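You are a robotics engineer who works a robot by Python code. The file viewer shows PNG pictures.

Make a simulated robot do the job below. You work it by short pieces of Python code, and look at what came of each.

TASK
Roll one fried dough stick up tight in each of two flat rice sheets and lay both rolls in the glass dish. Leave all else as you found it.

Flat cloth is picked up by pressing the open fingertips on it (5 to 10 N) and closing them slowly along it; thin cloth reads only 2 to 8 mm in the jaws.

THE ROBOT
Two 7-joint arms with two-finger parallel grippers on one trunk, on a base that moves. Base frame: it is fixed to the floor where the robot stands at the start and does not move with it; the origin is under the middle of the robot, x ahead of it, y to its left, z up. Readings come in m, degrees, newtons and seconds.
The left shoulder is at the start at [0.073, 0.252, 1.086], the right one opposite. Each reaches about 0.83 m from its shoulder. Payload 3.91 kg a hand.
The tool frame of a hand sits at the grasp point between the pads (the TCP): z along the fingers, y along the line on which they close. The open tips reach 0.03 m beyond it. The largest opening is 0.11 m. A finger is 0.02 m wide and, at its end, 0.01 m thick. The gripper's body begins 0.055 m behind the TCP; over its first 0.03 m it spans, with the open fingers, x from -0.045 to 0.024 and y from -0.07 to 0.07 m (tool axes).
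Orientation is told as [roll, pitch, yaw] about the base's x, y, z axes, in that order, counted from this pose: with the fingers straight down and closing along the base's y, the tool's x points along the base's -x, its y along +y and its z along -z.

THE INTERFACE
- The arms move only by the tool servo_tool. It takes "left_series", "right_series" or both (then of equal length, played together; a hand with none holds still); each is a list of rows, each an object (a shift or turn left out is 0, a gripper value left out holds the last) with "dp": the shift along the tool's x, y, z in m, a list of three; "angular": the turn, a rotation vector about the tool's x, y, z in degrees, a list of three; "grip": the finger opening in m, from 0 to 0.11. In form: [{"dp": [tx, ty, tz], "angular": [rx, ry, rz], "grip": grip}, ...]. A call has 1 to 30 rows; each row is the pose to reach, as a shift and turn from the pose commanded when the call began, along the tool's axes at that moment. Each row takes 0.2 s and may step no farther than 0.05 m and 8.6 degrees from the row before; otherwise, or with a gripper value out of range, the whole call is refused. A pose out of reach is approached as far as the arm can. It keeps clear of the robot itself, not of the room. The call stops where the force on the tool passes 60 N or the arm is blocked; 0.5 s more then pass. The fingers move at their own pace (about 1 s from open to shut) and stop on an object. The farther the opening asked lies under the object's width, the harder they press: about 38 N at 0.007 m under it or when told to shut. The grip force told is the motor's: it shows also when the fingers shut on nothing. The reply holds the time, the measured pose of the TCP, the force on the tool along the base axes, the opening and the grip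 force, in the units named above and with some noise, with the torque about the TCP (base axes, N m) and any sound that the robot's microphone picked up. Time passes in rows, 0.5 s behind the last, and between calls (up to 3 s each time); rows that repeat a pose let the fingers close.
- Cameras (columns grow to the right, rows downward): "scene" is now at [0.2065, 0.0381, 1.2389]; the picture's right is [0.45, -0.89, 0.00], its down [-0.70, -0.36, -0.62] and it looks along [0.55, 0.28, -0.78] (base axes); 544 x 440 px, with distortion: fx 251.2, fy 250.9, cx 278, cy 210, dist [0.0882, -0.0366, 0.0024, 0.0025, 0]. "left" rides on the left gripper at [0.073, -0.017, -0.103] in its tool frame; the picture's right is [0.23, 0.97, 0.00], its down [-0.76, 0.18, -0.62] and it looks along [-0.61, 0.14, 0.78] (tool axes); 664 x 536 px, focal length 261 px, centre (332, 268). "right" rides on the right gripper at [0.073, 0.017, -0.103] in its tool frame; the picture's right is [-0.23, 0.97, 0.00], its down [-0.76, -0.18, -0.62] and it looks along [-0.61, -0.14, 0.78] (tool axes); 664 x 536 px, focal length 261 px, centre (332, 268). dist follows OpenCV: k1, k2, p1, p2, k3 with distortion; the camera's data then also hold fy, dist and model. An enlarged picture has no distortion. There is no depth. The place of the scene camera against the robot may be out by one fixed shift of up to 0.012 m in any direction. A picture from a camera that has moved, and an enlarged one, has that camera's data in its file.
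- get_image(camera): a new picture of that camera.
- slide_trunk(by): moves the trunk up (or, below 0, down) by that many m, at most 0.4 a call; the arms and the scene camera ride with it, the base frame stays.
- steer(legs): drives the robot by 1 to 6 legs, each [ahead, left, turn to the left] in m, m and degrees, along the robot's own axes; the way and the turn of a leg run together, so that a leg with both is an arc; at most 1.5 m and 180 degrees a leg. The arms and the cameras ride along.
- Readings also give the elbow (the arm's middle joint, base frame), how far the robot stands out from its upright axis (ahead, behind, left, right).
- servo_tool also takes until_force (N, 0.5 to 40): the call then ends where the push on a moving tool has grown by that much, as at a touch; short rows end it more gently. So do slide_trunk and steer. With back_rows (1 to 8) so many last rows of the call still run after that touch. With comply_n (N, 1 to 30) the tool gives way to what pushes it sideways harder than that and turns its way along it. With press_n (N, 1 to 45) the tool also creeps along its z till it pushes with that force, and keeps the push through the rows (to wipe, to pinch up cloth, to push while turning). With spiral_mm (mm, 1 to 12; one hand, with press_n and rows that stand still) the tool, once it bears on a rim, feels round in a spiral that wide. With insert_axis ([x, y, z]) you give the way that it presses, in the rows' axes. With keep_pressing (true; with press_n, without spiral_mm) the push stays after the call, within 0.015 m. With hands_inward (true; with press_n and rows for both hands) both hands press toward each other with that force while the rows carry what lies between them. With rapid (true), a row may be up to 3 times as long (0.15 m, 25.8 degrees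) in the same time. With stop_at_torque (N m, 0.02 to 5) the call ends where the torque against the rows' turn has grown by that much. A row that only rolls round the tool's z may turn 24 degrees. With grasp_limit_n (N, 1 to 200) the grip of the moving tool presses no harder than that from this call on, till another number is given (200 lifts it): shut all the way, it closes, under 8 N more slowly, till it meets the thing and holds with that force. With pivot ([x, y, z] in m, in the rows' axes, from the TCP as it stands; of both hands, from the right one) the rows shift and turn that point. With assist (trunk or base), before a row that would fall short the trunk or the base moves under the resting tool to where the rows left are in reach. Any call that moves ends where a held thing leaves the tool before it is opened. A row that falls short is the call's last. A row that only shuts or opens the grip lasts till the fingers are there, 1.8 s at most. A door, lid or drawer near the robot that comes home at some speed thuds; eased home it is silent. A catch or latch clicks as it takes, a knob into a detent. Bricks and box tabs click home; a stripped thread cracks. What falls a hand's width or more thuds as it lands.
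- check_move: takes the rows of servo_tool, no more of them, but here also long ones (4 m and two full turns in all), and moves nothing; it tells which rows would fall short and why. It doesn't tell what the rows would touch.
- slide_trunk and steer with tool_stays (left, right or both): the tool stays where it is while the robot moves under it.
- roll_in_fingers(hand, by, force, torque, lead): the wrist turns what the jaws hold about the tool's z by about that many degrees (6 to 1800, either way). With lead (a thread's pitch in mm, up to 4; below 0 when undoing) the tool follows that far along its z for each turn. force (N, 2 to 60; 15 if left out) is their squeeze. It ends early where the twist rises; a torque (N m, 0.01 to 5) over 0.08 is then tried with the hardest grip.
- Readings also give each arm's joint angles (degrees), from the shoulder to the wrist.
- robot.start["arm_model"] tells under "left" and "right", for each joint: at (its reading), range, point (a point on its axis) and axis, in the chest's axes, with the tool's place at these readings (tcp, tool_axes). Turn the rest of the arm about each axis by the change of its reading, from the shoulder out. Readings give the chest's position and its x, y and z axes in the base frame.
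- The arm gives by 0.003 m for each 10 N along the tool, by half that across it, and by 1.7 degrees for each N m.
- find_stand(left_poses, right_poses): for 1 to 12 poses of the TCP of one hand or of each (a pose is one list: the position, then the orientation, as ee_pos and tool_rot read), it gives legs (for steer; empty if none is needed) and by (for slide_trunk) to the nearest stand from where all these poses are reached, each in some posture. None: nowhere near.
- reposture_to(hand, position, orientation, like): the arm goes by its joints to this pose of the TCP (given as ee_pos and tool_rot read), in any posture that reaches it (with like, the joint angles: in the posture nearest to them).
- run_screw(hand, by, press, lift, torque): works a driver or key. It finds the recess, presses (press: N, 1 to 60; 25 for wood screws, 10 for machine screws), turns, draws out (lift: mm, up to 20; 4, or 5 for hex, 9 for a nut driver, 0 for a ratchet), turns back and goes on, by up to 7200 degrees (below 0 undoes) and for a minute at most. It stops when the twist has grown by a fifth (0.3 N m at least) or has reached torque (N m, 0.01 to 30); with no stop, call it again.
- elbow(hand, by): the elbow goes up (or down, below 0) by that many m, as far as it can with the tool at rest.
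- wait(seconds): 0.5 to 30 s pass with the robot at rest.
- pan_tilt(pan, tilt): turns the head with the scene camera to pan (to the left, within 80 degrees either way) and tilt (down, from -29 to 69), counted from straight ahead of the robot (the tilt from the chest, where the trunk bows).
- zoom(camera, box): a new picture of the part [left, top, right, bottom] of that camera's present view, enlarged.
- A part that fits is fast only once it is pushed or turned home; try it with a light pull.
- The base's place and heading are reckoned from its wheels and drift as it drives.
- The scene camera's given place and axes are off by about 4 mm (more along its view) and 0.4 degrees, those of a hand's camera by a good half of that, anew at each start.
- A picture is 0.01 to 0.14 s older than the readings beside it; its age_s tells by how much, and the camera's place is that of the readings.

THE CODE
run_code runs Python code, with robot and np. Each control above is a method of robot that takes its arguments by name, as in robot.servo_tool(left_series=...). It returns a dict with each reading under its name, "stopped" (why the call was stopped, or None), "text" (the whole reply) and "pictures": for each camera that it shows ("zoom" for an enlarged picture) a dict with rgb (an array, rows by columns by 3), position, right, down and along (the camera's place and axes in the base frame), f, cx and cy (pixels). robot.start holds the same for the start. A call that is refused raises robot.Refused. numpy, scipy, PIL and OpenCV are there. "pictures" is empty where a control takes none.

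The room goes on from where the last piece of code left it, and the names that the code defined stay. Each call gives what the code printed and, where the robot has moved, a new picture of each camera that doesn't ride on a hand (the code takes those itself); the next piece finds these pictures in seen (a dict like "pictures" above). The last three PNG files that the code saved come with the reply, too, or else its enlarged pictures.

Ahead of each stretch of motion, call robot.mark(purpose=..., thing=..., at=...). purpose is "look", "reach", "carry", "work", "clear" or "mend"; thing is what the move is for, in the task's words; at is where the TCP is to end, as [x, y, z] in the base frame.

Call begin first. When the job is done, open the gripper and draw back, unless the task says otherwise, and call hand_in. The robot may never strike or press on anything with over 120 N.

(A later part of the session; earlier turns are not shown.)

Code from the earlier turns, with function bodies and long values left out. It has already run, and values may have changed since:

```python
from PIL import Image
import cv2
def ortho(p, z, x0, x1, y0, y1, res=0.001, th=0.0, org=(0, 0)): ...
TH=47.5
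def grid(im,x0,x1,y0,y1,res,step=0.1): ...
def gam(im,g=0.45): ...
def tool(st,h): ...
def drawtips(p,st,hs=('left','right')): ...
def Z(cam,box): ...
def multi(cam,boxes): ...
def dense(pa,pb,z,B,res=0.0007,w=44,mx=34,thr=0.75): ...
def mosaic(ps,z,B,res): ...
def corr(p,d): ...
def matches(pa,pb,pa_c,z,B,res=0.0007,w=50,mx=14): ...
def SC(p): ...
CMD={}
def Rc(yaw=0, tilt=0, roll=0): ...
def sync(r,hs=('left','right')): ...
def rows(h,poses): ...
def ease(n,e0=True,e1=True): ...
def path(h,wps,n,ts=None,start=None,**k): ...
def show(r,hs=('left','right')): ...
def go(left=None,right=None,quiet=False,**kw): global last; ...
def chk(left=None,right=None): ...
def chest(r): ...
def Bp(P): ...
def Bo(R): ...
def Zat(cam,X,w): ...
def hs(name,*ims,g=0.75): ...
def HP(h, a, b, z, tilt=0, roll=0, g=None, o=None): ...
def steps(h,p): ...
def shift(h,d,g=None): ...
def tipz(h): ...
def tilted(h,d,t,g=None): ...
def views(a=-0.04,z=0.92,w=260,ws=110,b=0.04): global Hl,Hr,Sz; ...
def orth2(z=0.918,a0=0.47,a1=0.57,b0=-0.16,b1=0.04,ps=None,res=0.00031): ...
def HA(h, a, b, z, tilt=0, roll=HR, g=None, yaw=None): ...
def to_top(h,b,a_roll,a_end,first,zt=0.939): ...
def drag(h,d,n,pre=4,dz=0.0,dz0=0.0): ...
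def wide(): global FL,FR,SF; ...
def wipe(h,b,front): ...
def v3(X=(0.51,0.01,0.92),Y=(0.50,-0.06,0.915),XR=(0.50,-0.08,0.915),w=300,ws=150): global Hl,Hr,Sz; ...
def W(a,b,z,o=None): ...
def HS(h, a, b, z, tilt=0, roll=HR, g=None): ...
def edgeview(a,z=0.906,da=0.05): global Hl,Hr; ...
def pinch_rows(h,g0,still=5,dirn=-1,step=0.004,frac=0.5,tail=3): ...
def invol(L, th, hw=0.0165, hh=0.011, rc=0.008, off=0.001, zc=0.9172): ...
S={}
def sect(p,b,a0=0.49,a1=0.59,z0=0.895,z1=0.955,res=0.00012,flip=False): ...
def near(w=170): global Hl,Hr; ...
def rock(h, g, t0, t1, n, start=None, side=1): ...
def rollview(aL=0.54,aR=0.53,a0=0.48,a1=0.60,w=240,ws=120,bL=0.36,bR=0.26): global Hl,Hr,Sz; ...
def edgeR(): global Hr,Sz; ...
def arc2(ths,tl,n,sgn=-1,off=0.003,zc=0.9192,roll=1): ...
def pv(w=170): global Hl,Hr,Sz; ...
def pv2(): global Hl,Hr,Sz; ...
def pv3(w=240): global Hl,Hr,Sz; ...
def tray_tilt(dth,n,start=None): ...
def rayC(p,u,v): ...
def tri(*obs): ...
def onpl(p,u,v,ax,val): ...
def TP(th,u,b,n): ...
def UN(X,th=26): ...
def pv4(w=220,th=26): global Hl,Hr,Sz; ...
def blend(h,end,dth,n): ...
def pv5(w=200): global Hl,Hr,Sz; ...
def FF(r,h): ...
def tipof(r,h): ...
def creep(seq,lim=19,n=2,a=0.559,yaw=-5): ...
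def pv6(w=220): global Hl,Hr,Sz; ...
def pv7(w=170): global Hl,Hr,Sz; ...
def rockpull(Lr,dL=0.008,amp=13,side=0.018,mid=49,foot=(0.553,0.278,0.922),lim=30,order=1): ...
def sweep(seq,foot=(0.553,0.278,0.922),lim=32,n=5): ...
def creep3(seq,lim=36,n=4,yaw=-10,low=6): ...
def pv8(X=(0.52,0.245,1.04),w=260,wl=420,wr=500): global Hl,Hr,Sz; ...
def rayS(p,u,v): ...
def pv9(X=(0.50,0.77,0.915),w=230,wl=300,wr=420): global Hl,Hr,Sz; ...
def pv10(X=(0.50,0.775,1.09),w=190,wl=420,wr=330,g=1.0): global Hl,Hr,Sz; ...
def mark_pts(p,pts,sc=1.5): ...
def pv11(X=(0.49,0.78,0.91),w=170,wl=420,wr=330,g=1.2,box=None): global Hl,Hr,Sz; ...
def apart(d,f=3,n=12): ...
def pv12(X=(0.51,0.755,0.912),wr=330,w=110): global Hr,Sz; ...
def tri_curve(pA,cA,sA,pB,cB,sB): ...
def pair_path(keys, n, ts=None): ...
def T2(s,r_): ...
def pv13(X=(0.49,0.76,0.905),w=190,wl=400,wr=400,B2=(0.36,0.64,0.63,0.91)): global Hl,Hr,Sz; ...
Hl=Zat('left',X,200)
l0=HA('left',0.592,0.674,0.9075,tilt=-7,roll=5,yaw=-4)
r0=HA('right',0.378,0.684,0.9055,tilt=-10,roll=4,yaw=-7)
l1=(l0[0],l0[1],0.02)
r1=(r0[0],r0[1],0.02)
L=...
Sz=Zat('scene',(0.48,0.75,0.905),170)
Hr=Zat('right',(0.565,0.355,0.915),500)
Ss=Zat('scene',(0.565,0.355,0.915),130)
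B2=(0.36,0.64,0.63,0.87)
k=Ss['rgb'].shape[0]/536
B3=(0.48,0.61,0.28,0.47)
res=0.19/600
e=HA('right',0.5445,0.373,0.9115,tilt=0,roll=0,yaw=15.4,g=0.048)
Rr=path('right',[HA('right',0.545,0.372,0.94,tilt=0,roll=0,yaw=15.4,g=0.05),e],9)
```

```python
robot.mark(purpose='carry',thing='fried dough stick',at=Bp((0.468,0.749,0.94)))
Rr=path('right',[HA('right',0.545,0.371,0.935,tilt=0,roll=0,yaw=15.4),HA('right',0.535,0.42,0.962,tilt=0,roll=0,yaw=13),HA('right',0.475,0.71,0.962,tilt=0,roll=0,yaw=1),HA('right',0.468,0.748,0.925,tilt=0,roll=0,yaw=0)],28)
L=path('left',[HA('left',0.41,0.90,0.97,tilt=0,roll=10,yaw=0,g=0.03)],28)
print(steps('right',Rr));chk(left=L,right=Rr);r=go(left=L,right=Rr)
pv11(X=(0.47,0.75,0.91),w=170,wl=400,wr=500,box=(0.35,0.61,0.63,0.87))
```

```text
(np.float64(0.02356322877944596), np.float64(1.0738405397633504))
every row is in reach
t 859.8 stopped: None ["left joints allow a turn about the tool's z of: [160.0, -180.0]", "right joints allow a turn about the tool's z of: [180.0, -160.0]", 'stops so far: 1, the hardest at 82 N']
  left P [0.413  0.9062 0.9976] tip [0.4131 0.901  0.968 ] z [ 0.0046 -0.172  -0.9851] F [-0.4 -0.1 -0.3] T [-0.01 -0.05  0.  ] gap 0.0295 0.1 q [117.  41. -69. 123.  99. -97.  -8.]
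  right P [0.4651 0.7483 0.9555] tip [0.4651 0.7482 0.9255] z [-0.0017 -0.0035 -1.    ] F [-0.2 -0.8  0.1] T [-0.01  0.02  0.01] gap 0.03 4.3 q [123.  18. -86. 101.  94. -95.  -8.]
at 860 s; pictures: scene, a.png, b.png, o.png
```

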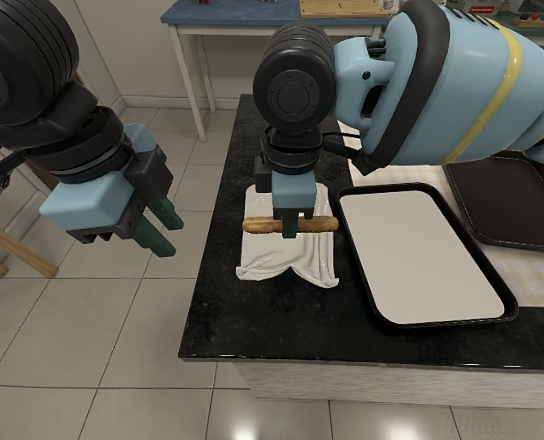

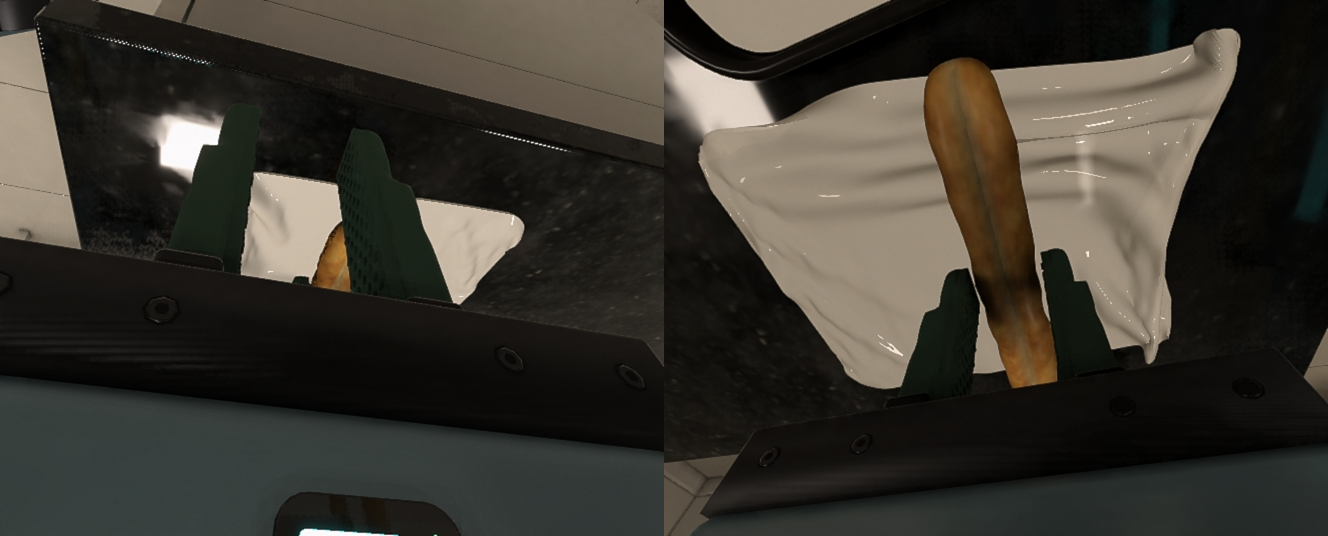

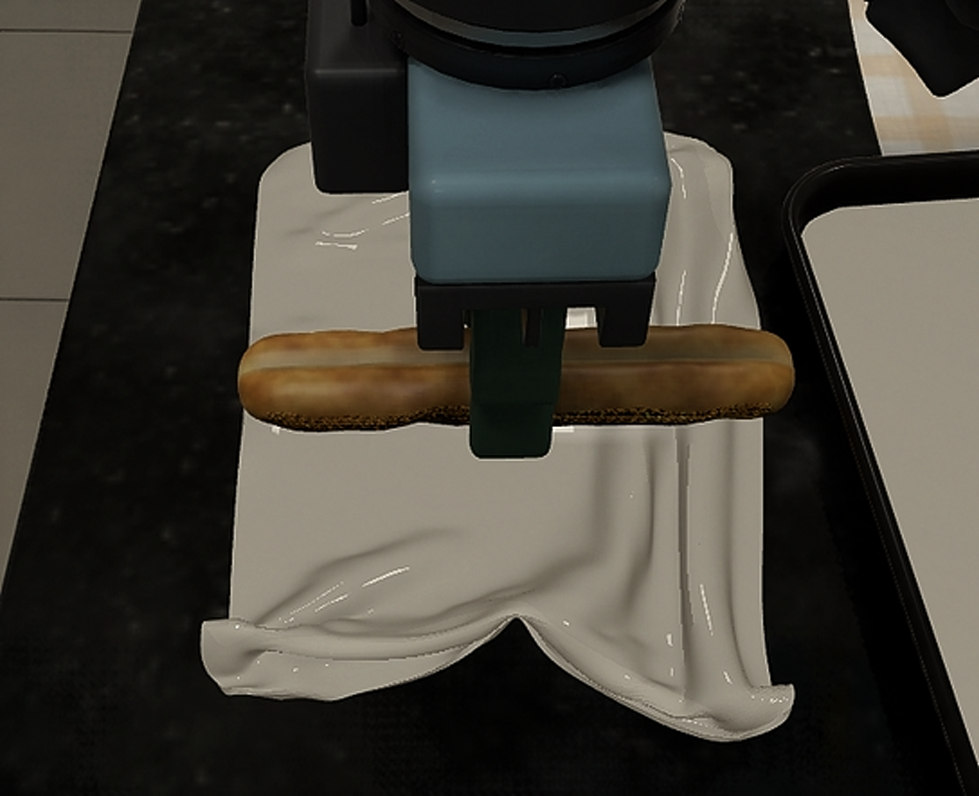

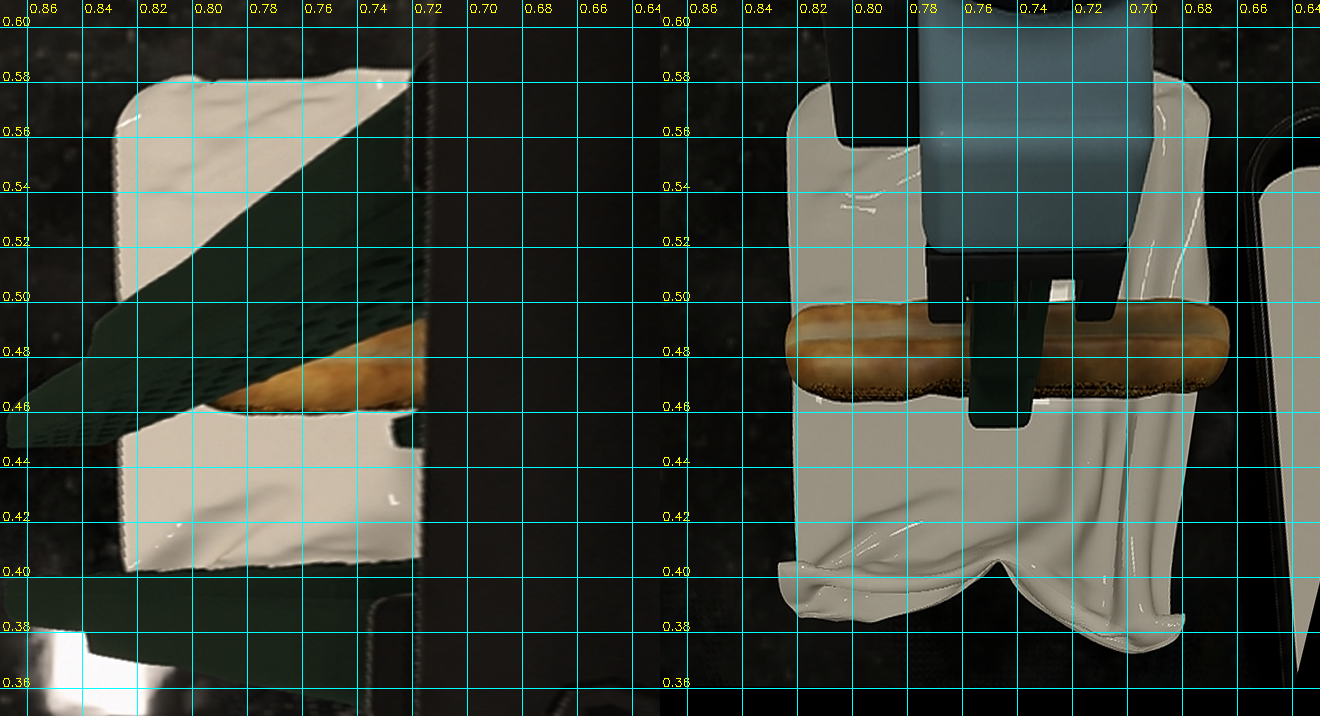

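```python
Rr=path('right',[HA('right',0.469,0.751,0.9085,tilt=0,roll=0,yaw=0)],7)
r=go(right=Rr,until_force=1.5)
P,R,_=CMD['right'];r1=(P,R,0.046)
robot.mark(purpose='reach',thing='rice sheet',at=Bp((0.385,0.69,0.975)))
Rr=[(P,R,0.038),r1,r1]+path('right',[HA('right',0.468,0.749,0.938,tilt=0,roll=0,yaw=0,g=0.046),HA('right',0.43,0.715,0.952,tilt=0,roll=3,yaw=0,g=0.04),HA('right',0.385,0.692,0.942,tilt=0,roll=4,yaw=0,g=0.034)],14,start=r1)
L=path('left',[HA('left',0.397,0.812,0.942,tilt=0,roll=4,yaw=0,g=0.034)],12);L=[CMD['left']]*5+L
print(steps('left',L),steps('right',Rr));chk(left=L,right=Rr);r=go(left=L,right=Rr)
pv11(X=(0.42,0.75,0.91),w=170,wl=400,wr=400,box=(0.35,0.53,0.65,0.85))
B2=(0.35,0.53,0.66,0.84);res=0.18/440
Image.fromarray(np.hstack([grid(gam(ortho(p,0.906,*B2,res,TH),1.2),*B2,res,0.01) for p in (Hl,Sz,Hr)])).save('o.png')
```

```text
t 861.7 stopped: stopped in row 7 (right hand): the force on the tool changed by as much as was asked; the commanded pose now lies on the row's line, as far along as the tool got ["right joints allow a turn about the tool's z of: [180.0, -160.0]", 'stops so far: 1, the hardest at 82 N', "stopped in row 7 (right hand): the force on the tool changed by as much as was asked; the commanded pose now lies on the row's line, as far along as the tool got"]
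  right P [0.4671 0.7517 0.9405] tip [0.4671 0.7515 0.9105] z [-0.0017 -0.0035 -1.    ] F [0.3 0.1 0.8] T [0.03 0.01 0.03] gap 0.03 4.3 q [122.  18. -87. 100.  93. -94.  -8.]
(np.float64(0.011041432938847304), np.float64(0.6894174422612904)) (np.float64(0.016511877598312363), np.float64(0.9237218335423231))
every row is in reach
t 865.6 stopped: None ["left joints allow a turn about the tool's z of: [170.0, -170.0]", "right joints allow a turn about the tool's z of: [170.0, -170.0]", 'stops so far: 1, the hardest at 82 N']
  left P [0.3983 0.8151 0.9701] tip [0.3983 0.8129 0.9402] z [ 0.0027 -0.075  -0.9972] F [ 1.2 -0.1 -0.6] T [-0.01  0.01  0.03] gap 0.0344 0.1 q [119.  23. -77. 117.  94. -98.   4.]
  right P [0.3842 0.6898 0.9715] tip [0.3843 0.6917 0.9416] z [ 0.0038  0.0645 -0.9979] F [0.2 0.3 0.1] T [-0.01 -0.01 -0.01] gap 0.0339 0.0 q [124.  32. -81. 124.  99. -94.   3.]
at 866 s; pictures: scene, a.png, b.png, o.png
```

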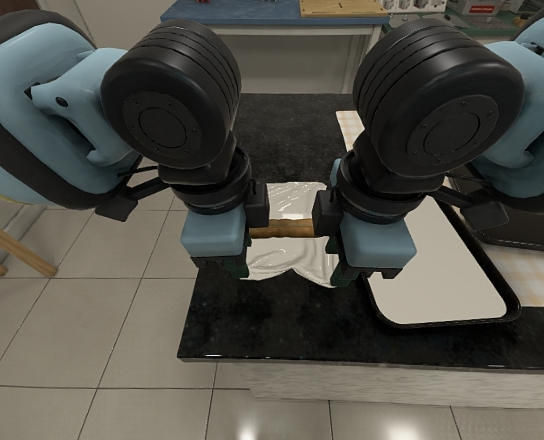

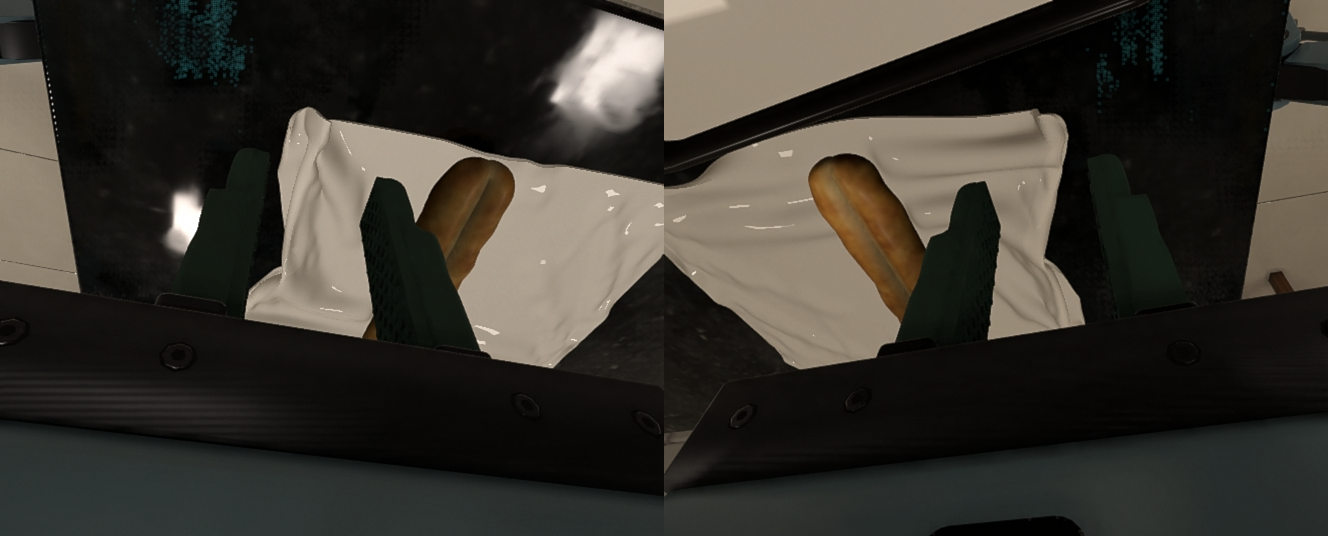

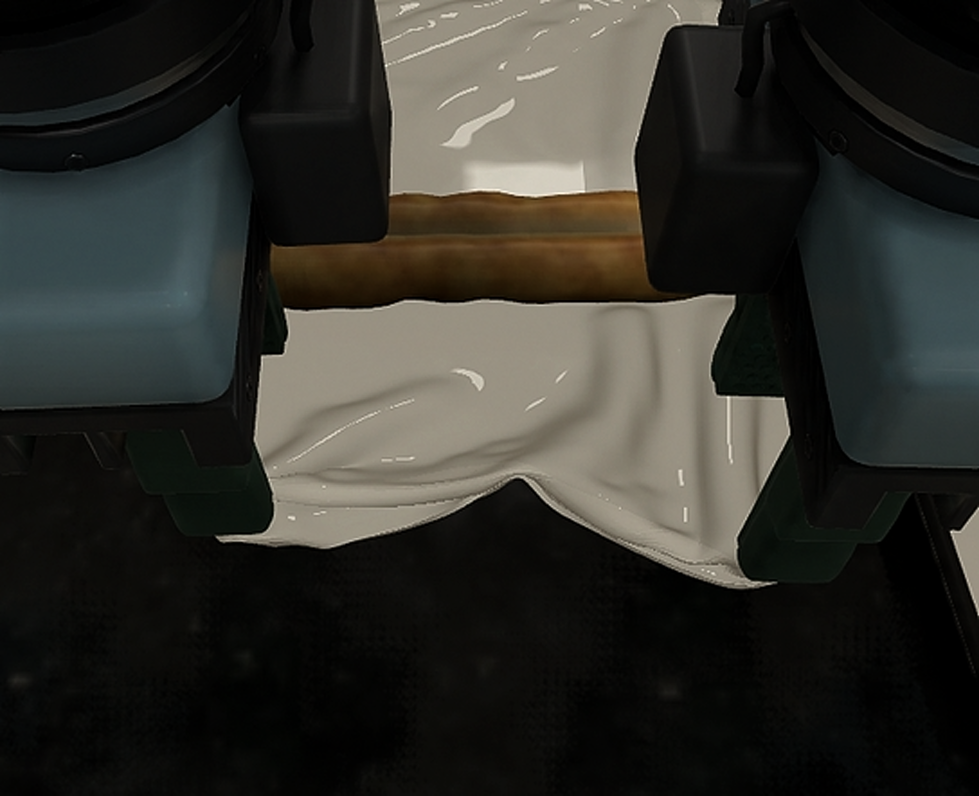

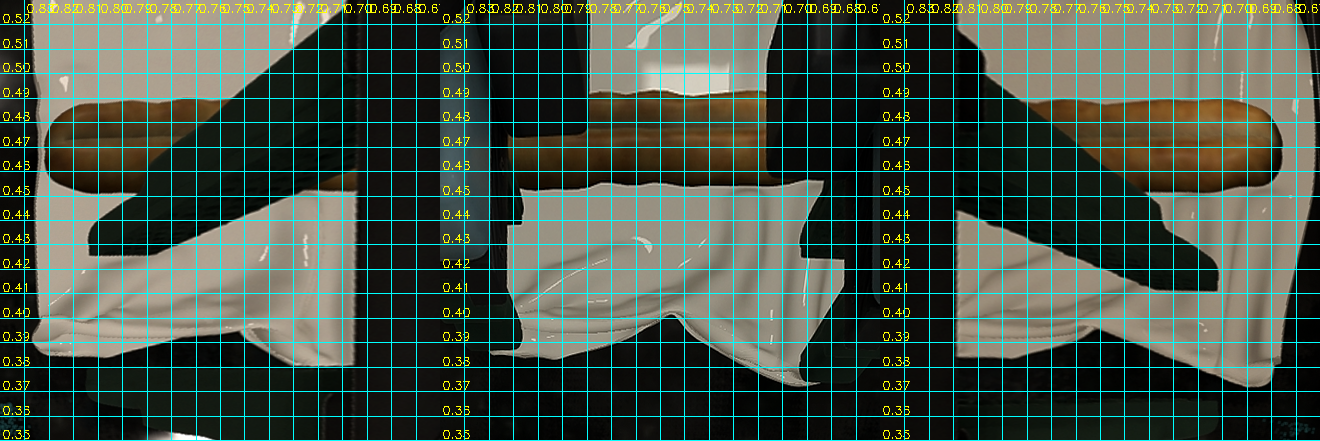

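```python
YAW=0
robot.mark(purpose='reach',thing='rice sheet',at=Bp((0.388,0.752,0.933)))
L=path('left',[HA('left',0.393,0.8055,0.92,tilt=-3,roll=1.5,g=0.030),HA('left',0.393,0.8055,0.904,tilt=-3,roll=1,g=0.030)],9)
Rr=path('right',[HA('right',0.381,0.698,0.92,tilt=-3,roll=1.5,g=0.030),HA('right',0.381,0.698,0.9035,tilt=-3,roll=1,g=0.030)],9)
chk(left=L,right=Rr);r=go(left=L,right=Rr,until_force=5,grasp_limit_n=15)
pv11(X=(0.39,0.75,0.91),w=170,wl=300,wr=300,box=(0.35,0.53,0.65,0.85))
```

```text
every row is in reach
t 868.0 stopped: None ["left joints allow a turn about the tool's z of: [180.0, -160.0]", "right joints allow a turn about the tool's z of: [160.0, -180.0]", 'stops so far: 1, the hardest at 82 N']
  left P [0.3918 0.8076 0.9317] tip [0.3937 0.8069 0.9018] z [ 0.0608 -0.0218 -0.9979] F [-0.2  0.1  2.1] T [ 0.01  0.01 -0.02] gap 0.0303 0.0 q [116.  21. -82. 119.  87. -97.   7.]
  right P [0.3783 0.6964 0.934 ] tip [0.3799 0.697  0.904 ] z [ 0.0507  0.0207 -0.9985] F [-0.1  0.1  0. ] T [ 0.01 -0.    0.02] gap 0.0305 0.0 q [121.  29. -86. 127.  91. -93.   7.]
at 868 s; pictures: scene, a.png, b.png, o.png
```

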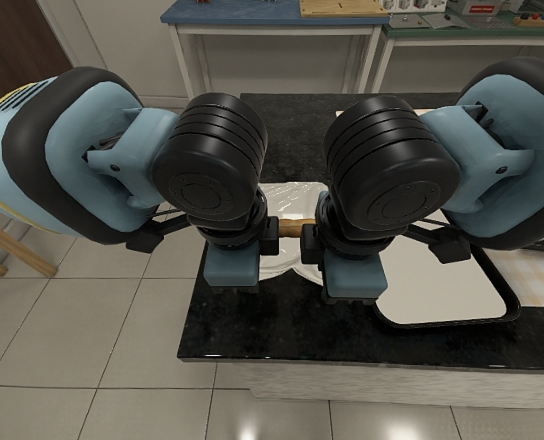

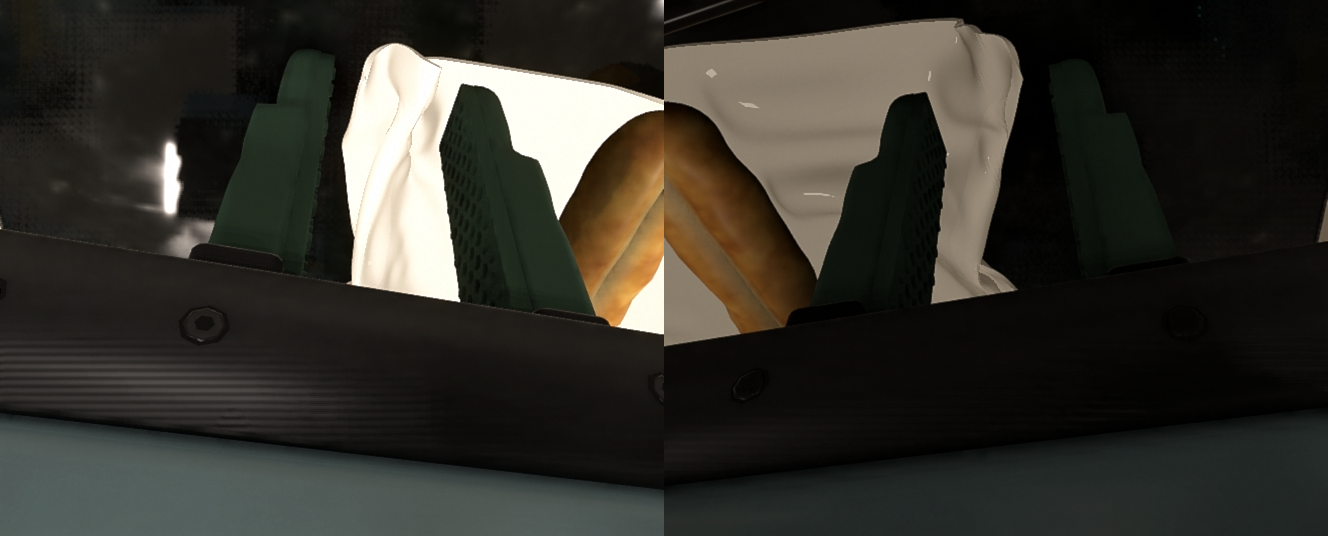

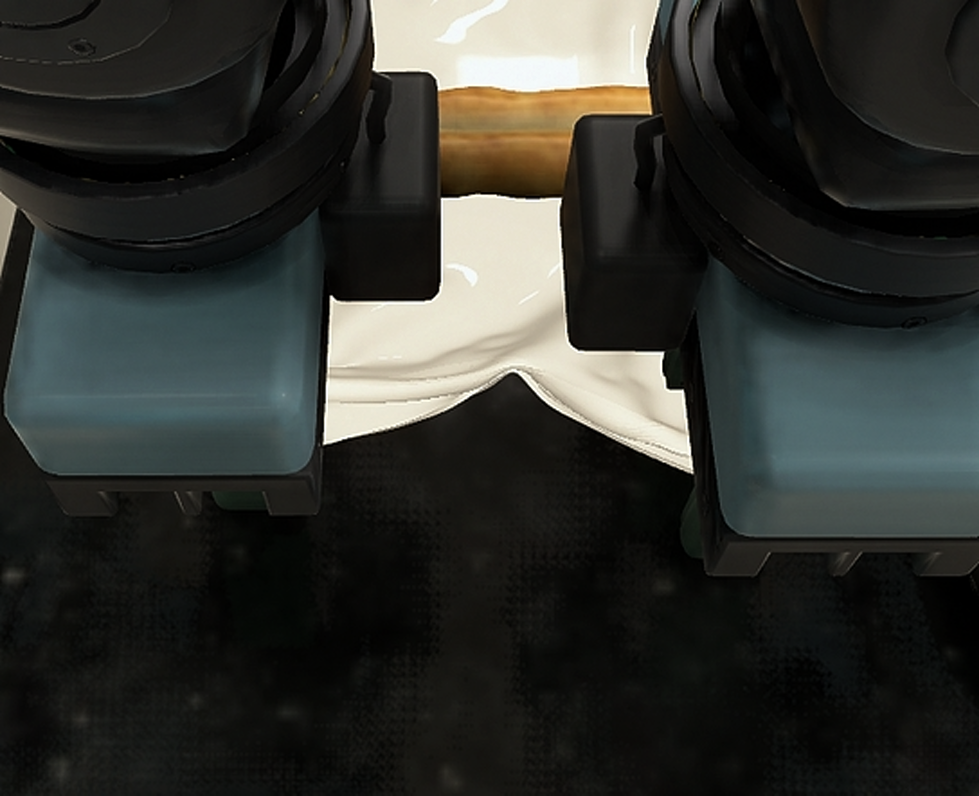

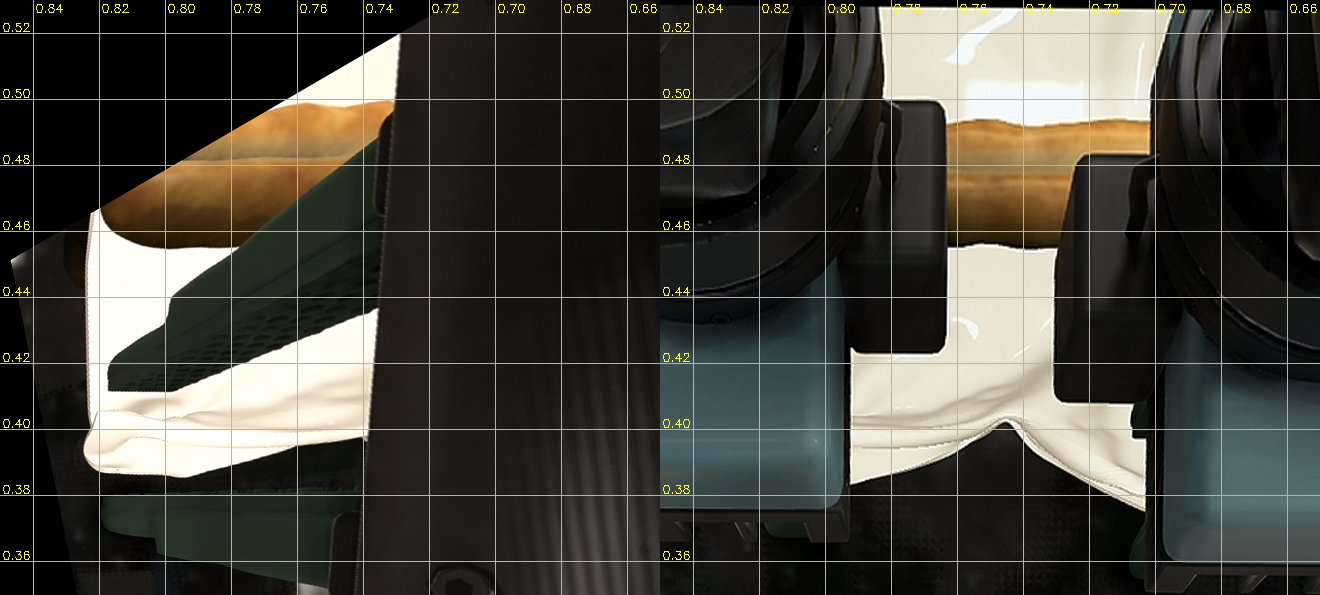

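```python
L=pinch_rows('left',0.030,still=4,dirn=1,frac=0.3);Rr=pinch_rows('right',0.030,still=4,dirn=1,frac=0.3)
r=go(left=L,right=Rr,press_n=5)
pv11(X=(0.42,0.75,0.91),w=170,wl=400,wr=400,box=(0.35,0.53,0.65,0.85))
```

```text
t 871.2 stopped: None ["left joints allow a turn about the tool's z of: [170.0, -170.0]", "right joints allow a turn about the tool's z of: [160.0, -170.0]", 'stops so far: 1, the hardest at 82 N']
  left P [0.3996 0.8076 0.9318] tip [0.4015 0.8071 0.9019] z [ 0.0644 -0.0179 -0.9978] F [-0.2 -0.4  3.8] T [ 0.03 -0.04  0.01] gap 0.0047 17.1 q [116.  21. -82. 118.  86. -97.   6.]
  right P [0.3866 0.6981 0.9308] tip [0.3881 0.6987 0.9008] z [ 0.0507  0.0207 -0.9985] F [ 0.8 -0.7  4.7] T [-0.04 -0.03  0.  ] gap 0.0037 16.0 q [121.  29. -86. 125.  90. -93.   6.]
at 871 s; pictures: scene, a.png, b.png, o.png
```

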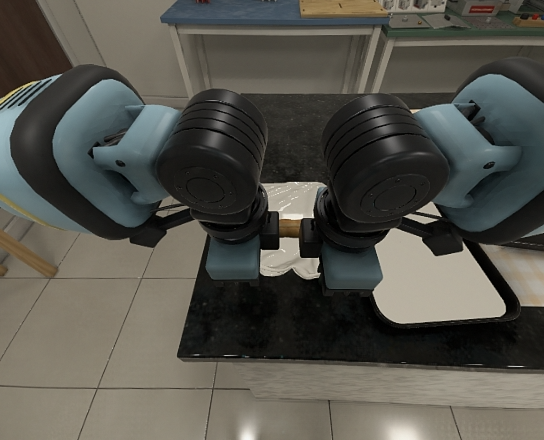

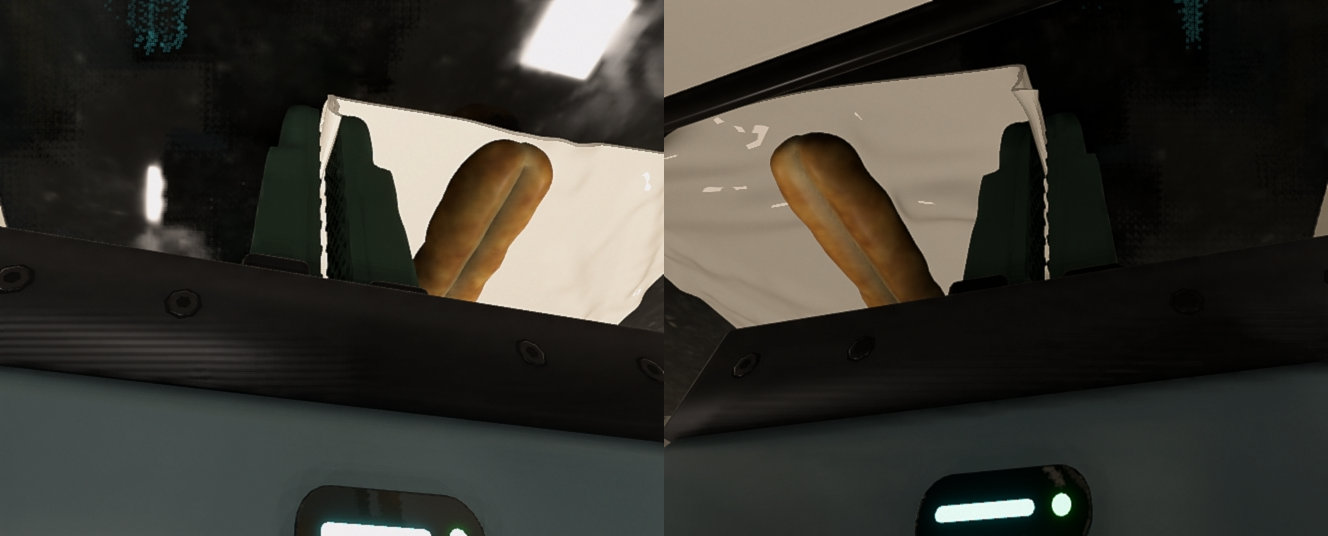

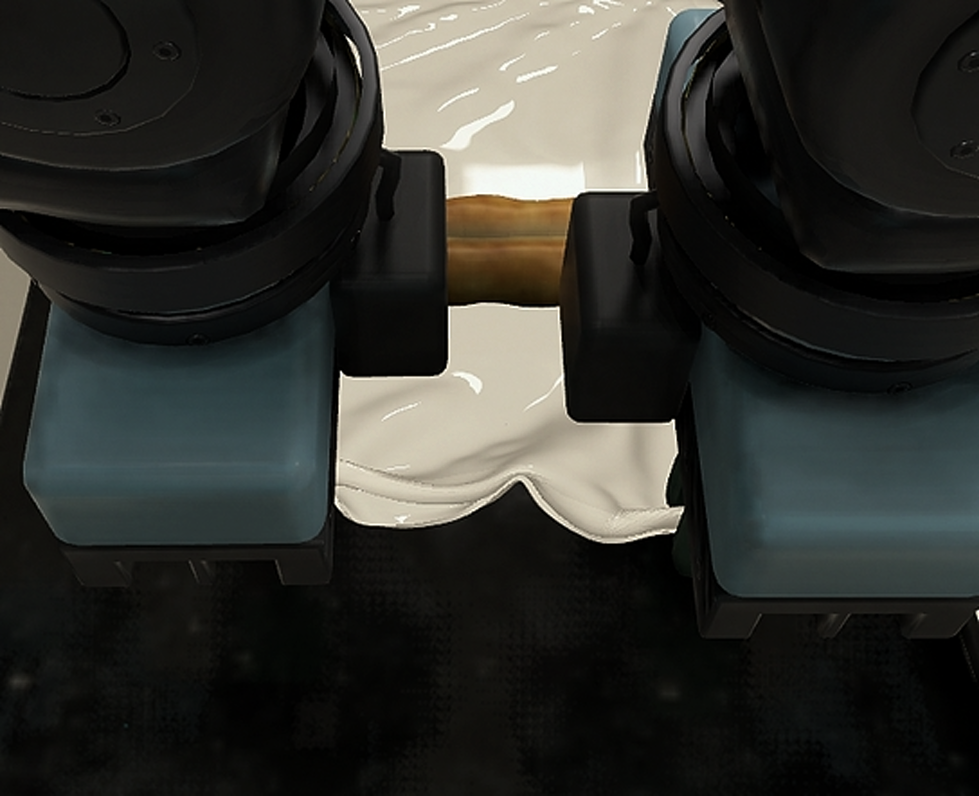

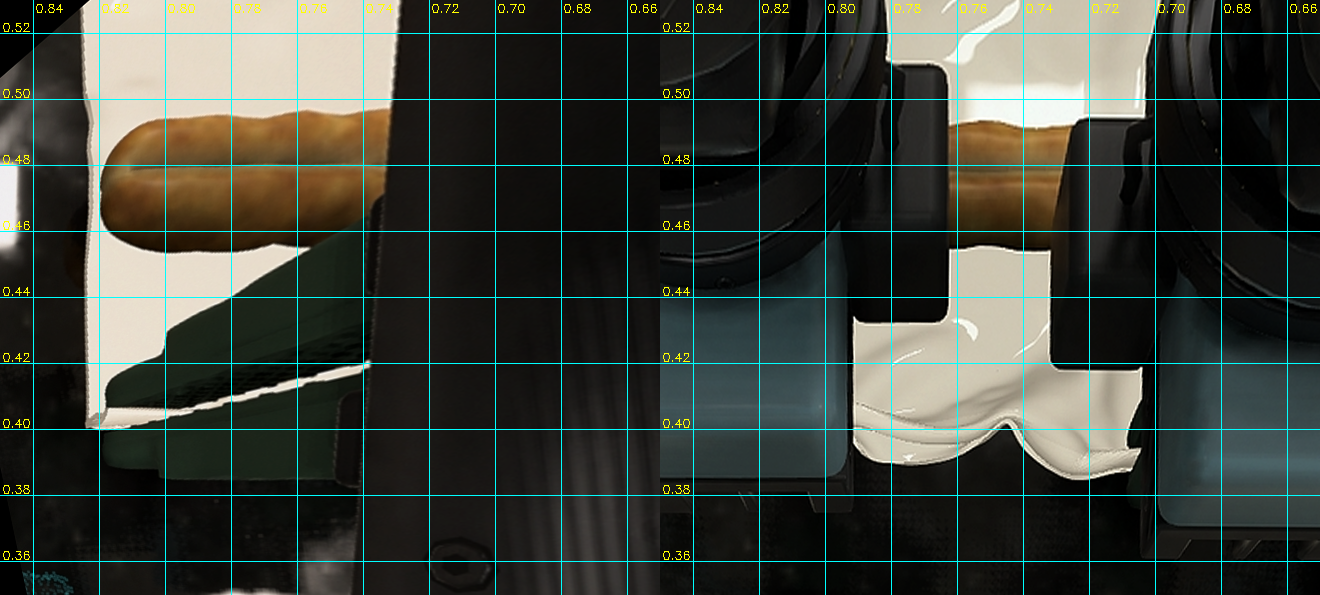

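```python
C={'left':(0.467,0.812),'right':(0.467,0.692)};LL={'left':0.060,'right':0.070}
robot.mark(purpose='work',thing='rice sheet',at=Bp((0.49,0.752,0.965)))
arc2([15,40,70,100,130,155],[-2,2,8,15,22,28],22,sgn=-1,off=0.002,zc=0.914,roll=1)
r=go(left=S['left'],right=S['right'])
pv11(X=(0.475,0.75,0.915),w=170,wl=400,wr=400,box=(0.40,0.60,0.65,0.85))
```

```text
left end [0.4787 0.812  0.9375]
right end [0.4878 0.692  0.9417]
(np.float64(0.010395066686165924), np.float64(2.267548027368483)) (np.float64(0.011306914295070422), np.float64(2.4909895918236837))
every row is in reach
t 875.8 stopped: None ["left joints allow a turn about the tool's z of: [150.0, -220.0]", "right joints allow a turn about the tool's z of: [230.0, -140.0]", 'stops so far: 1, the hardest at 82 N']
  left P [0.494  0.8123 0.9609] tip [0.4797 0.8119 0.9345] z [-0.474  -0.0155 -0.8804] F [-0.9 -0.4  0.1] T [ 0.01 -0.01  0.  ] gap 0.0046 15.4 q [ 121.   12.  -87.   72.  116. -106.  -25.]
  right P [0.5015 0.6904 0.9678] tip [0.4874 0.6908 0.9413] z [-0.4694  0.0141 -0.8829] F [-0.4  0.1 -0.2] T [ 0.01 -0.02 -0.02] gap 0.0036 16.1 q [ 124.   18.  -90.   75.  118. -106.  -29.]
at 876 s; pictures: scene, a.png, b.png, o.png
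```

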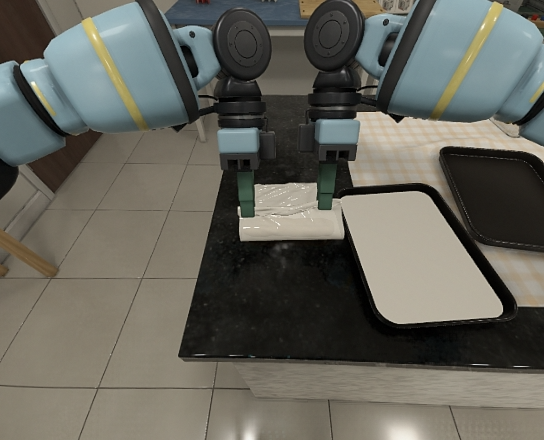

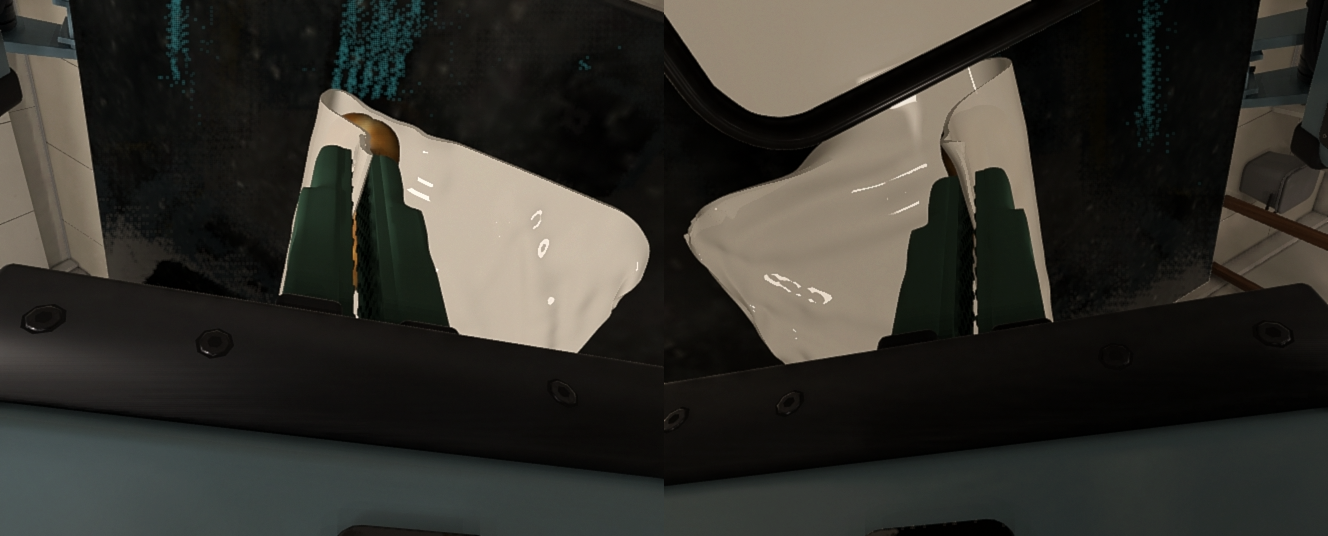

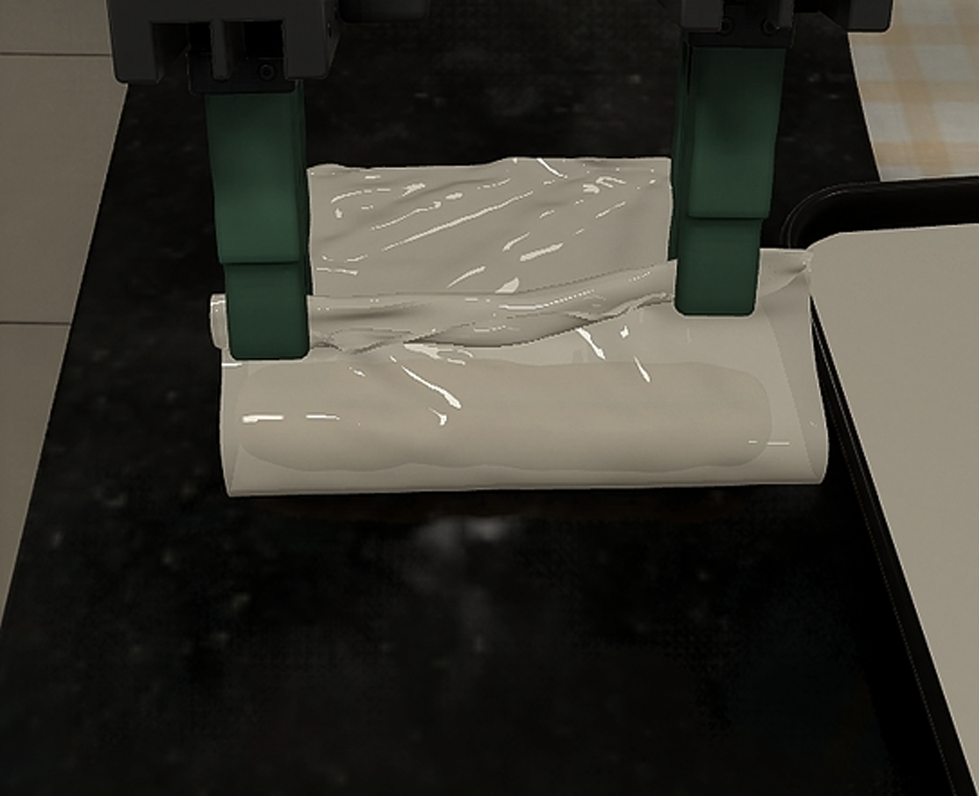

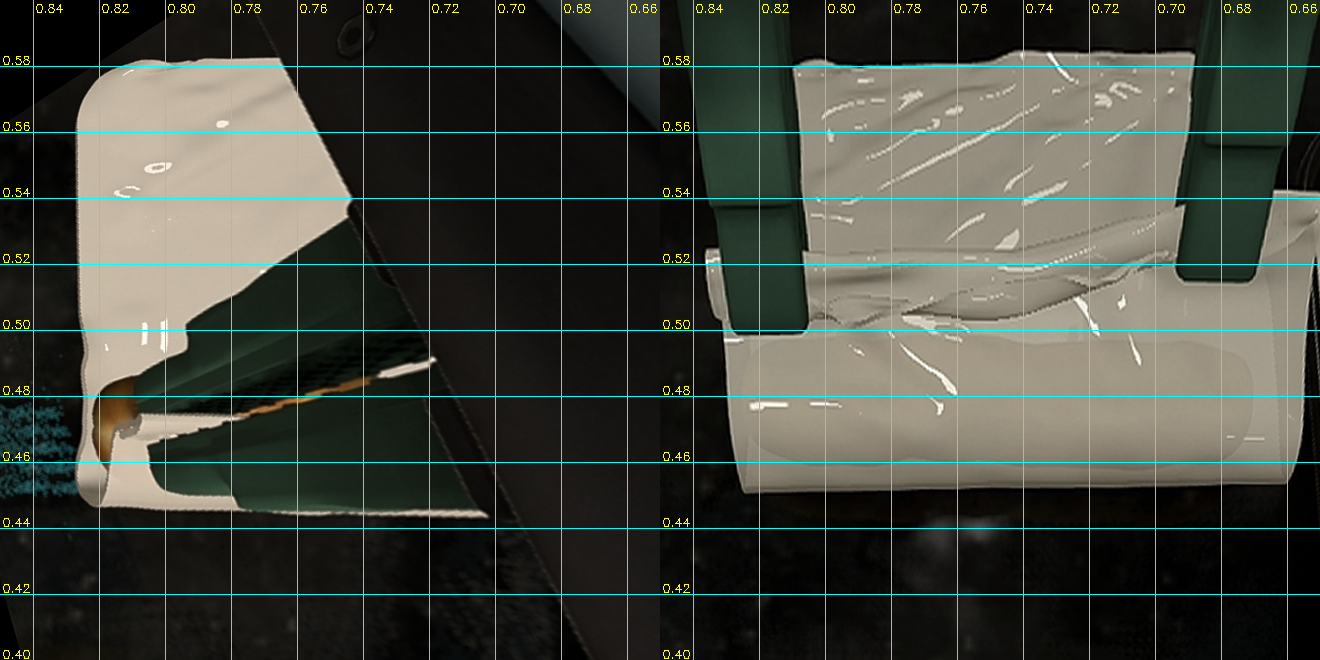

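```python
L=path('left',[HA('left',0.494,0.8135,0.932,tilt=33,roll=1),HA('left',0.503,0.814,0.921,tilt=37,roll=1)],10)
Rr=path('right',[HA('right',0.500,0.6935,0.930,tilt=33,roll=1),HA('right',0.504,0.694,0.915,tilt=37,roll=1)],10)
print(steps('left',L),steps('right',Rr));chk(left=L,right=Rr)
r=go(left=L,right=Rr,until_force=3)
pv11(X=(0.485,0.75,0.915),w=150,wl=330,wr=330,box=(0.42,0.60,0.65,0.85))
```

```text
(np.float64(0.004970542918553127), np.float64(1.241479305119723)) (np.float64(0.005239858911717629), np.float64(1.2414793051197213))
every row is in reach
t 878.3 stopped: None ["left joints allow a turn about the tool's z of: [130.0, -220.0]", "right joints allow a turn about the tool's z of: [230.0, -130.0]", 'stops so far: 1, the hardest at 82 N']
  left P [0.5219 0.813  0.9426] tip [0.5038 0.8126 0.9187] z [-0.6032 -0.0132 -0.7975] F [ 0.7 -0.3  1.7] T [-0.01  0.01 -0.01] gap 0.0046 15.3 q [ 122.    4.  -96.   52.  125. -110.  -38.]
  right P [0.5228 0.693  0.9394] tip [0.5048 0.6933 0.9154] z [-0.5989  0.0119 -0.8007] F [ 1.1 -0.1  1.1] T [ 0.07  0.01 -0.04] gap 0.0036 15.6 q [ 123.   11.  -99.   58.  125. -109.  -40.]
at 878 s; pictures: scene, a.png, b.png, o.png
```

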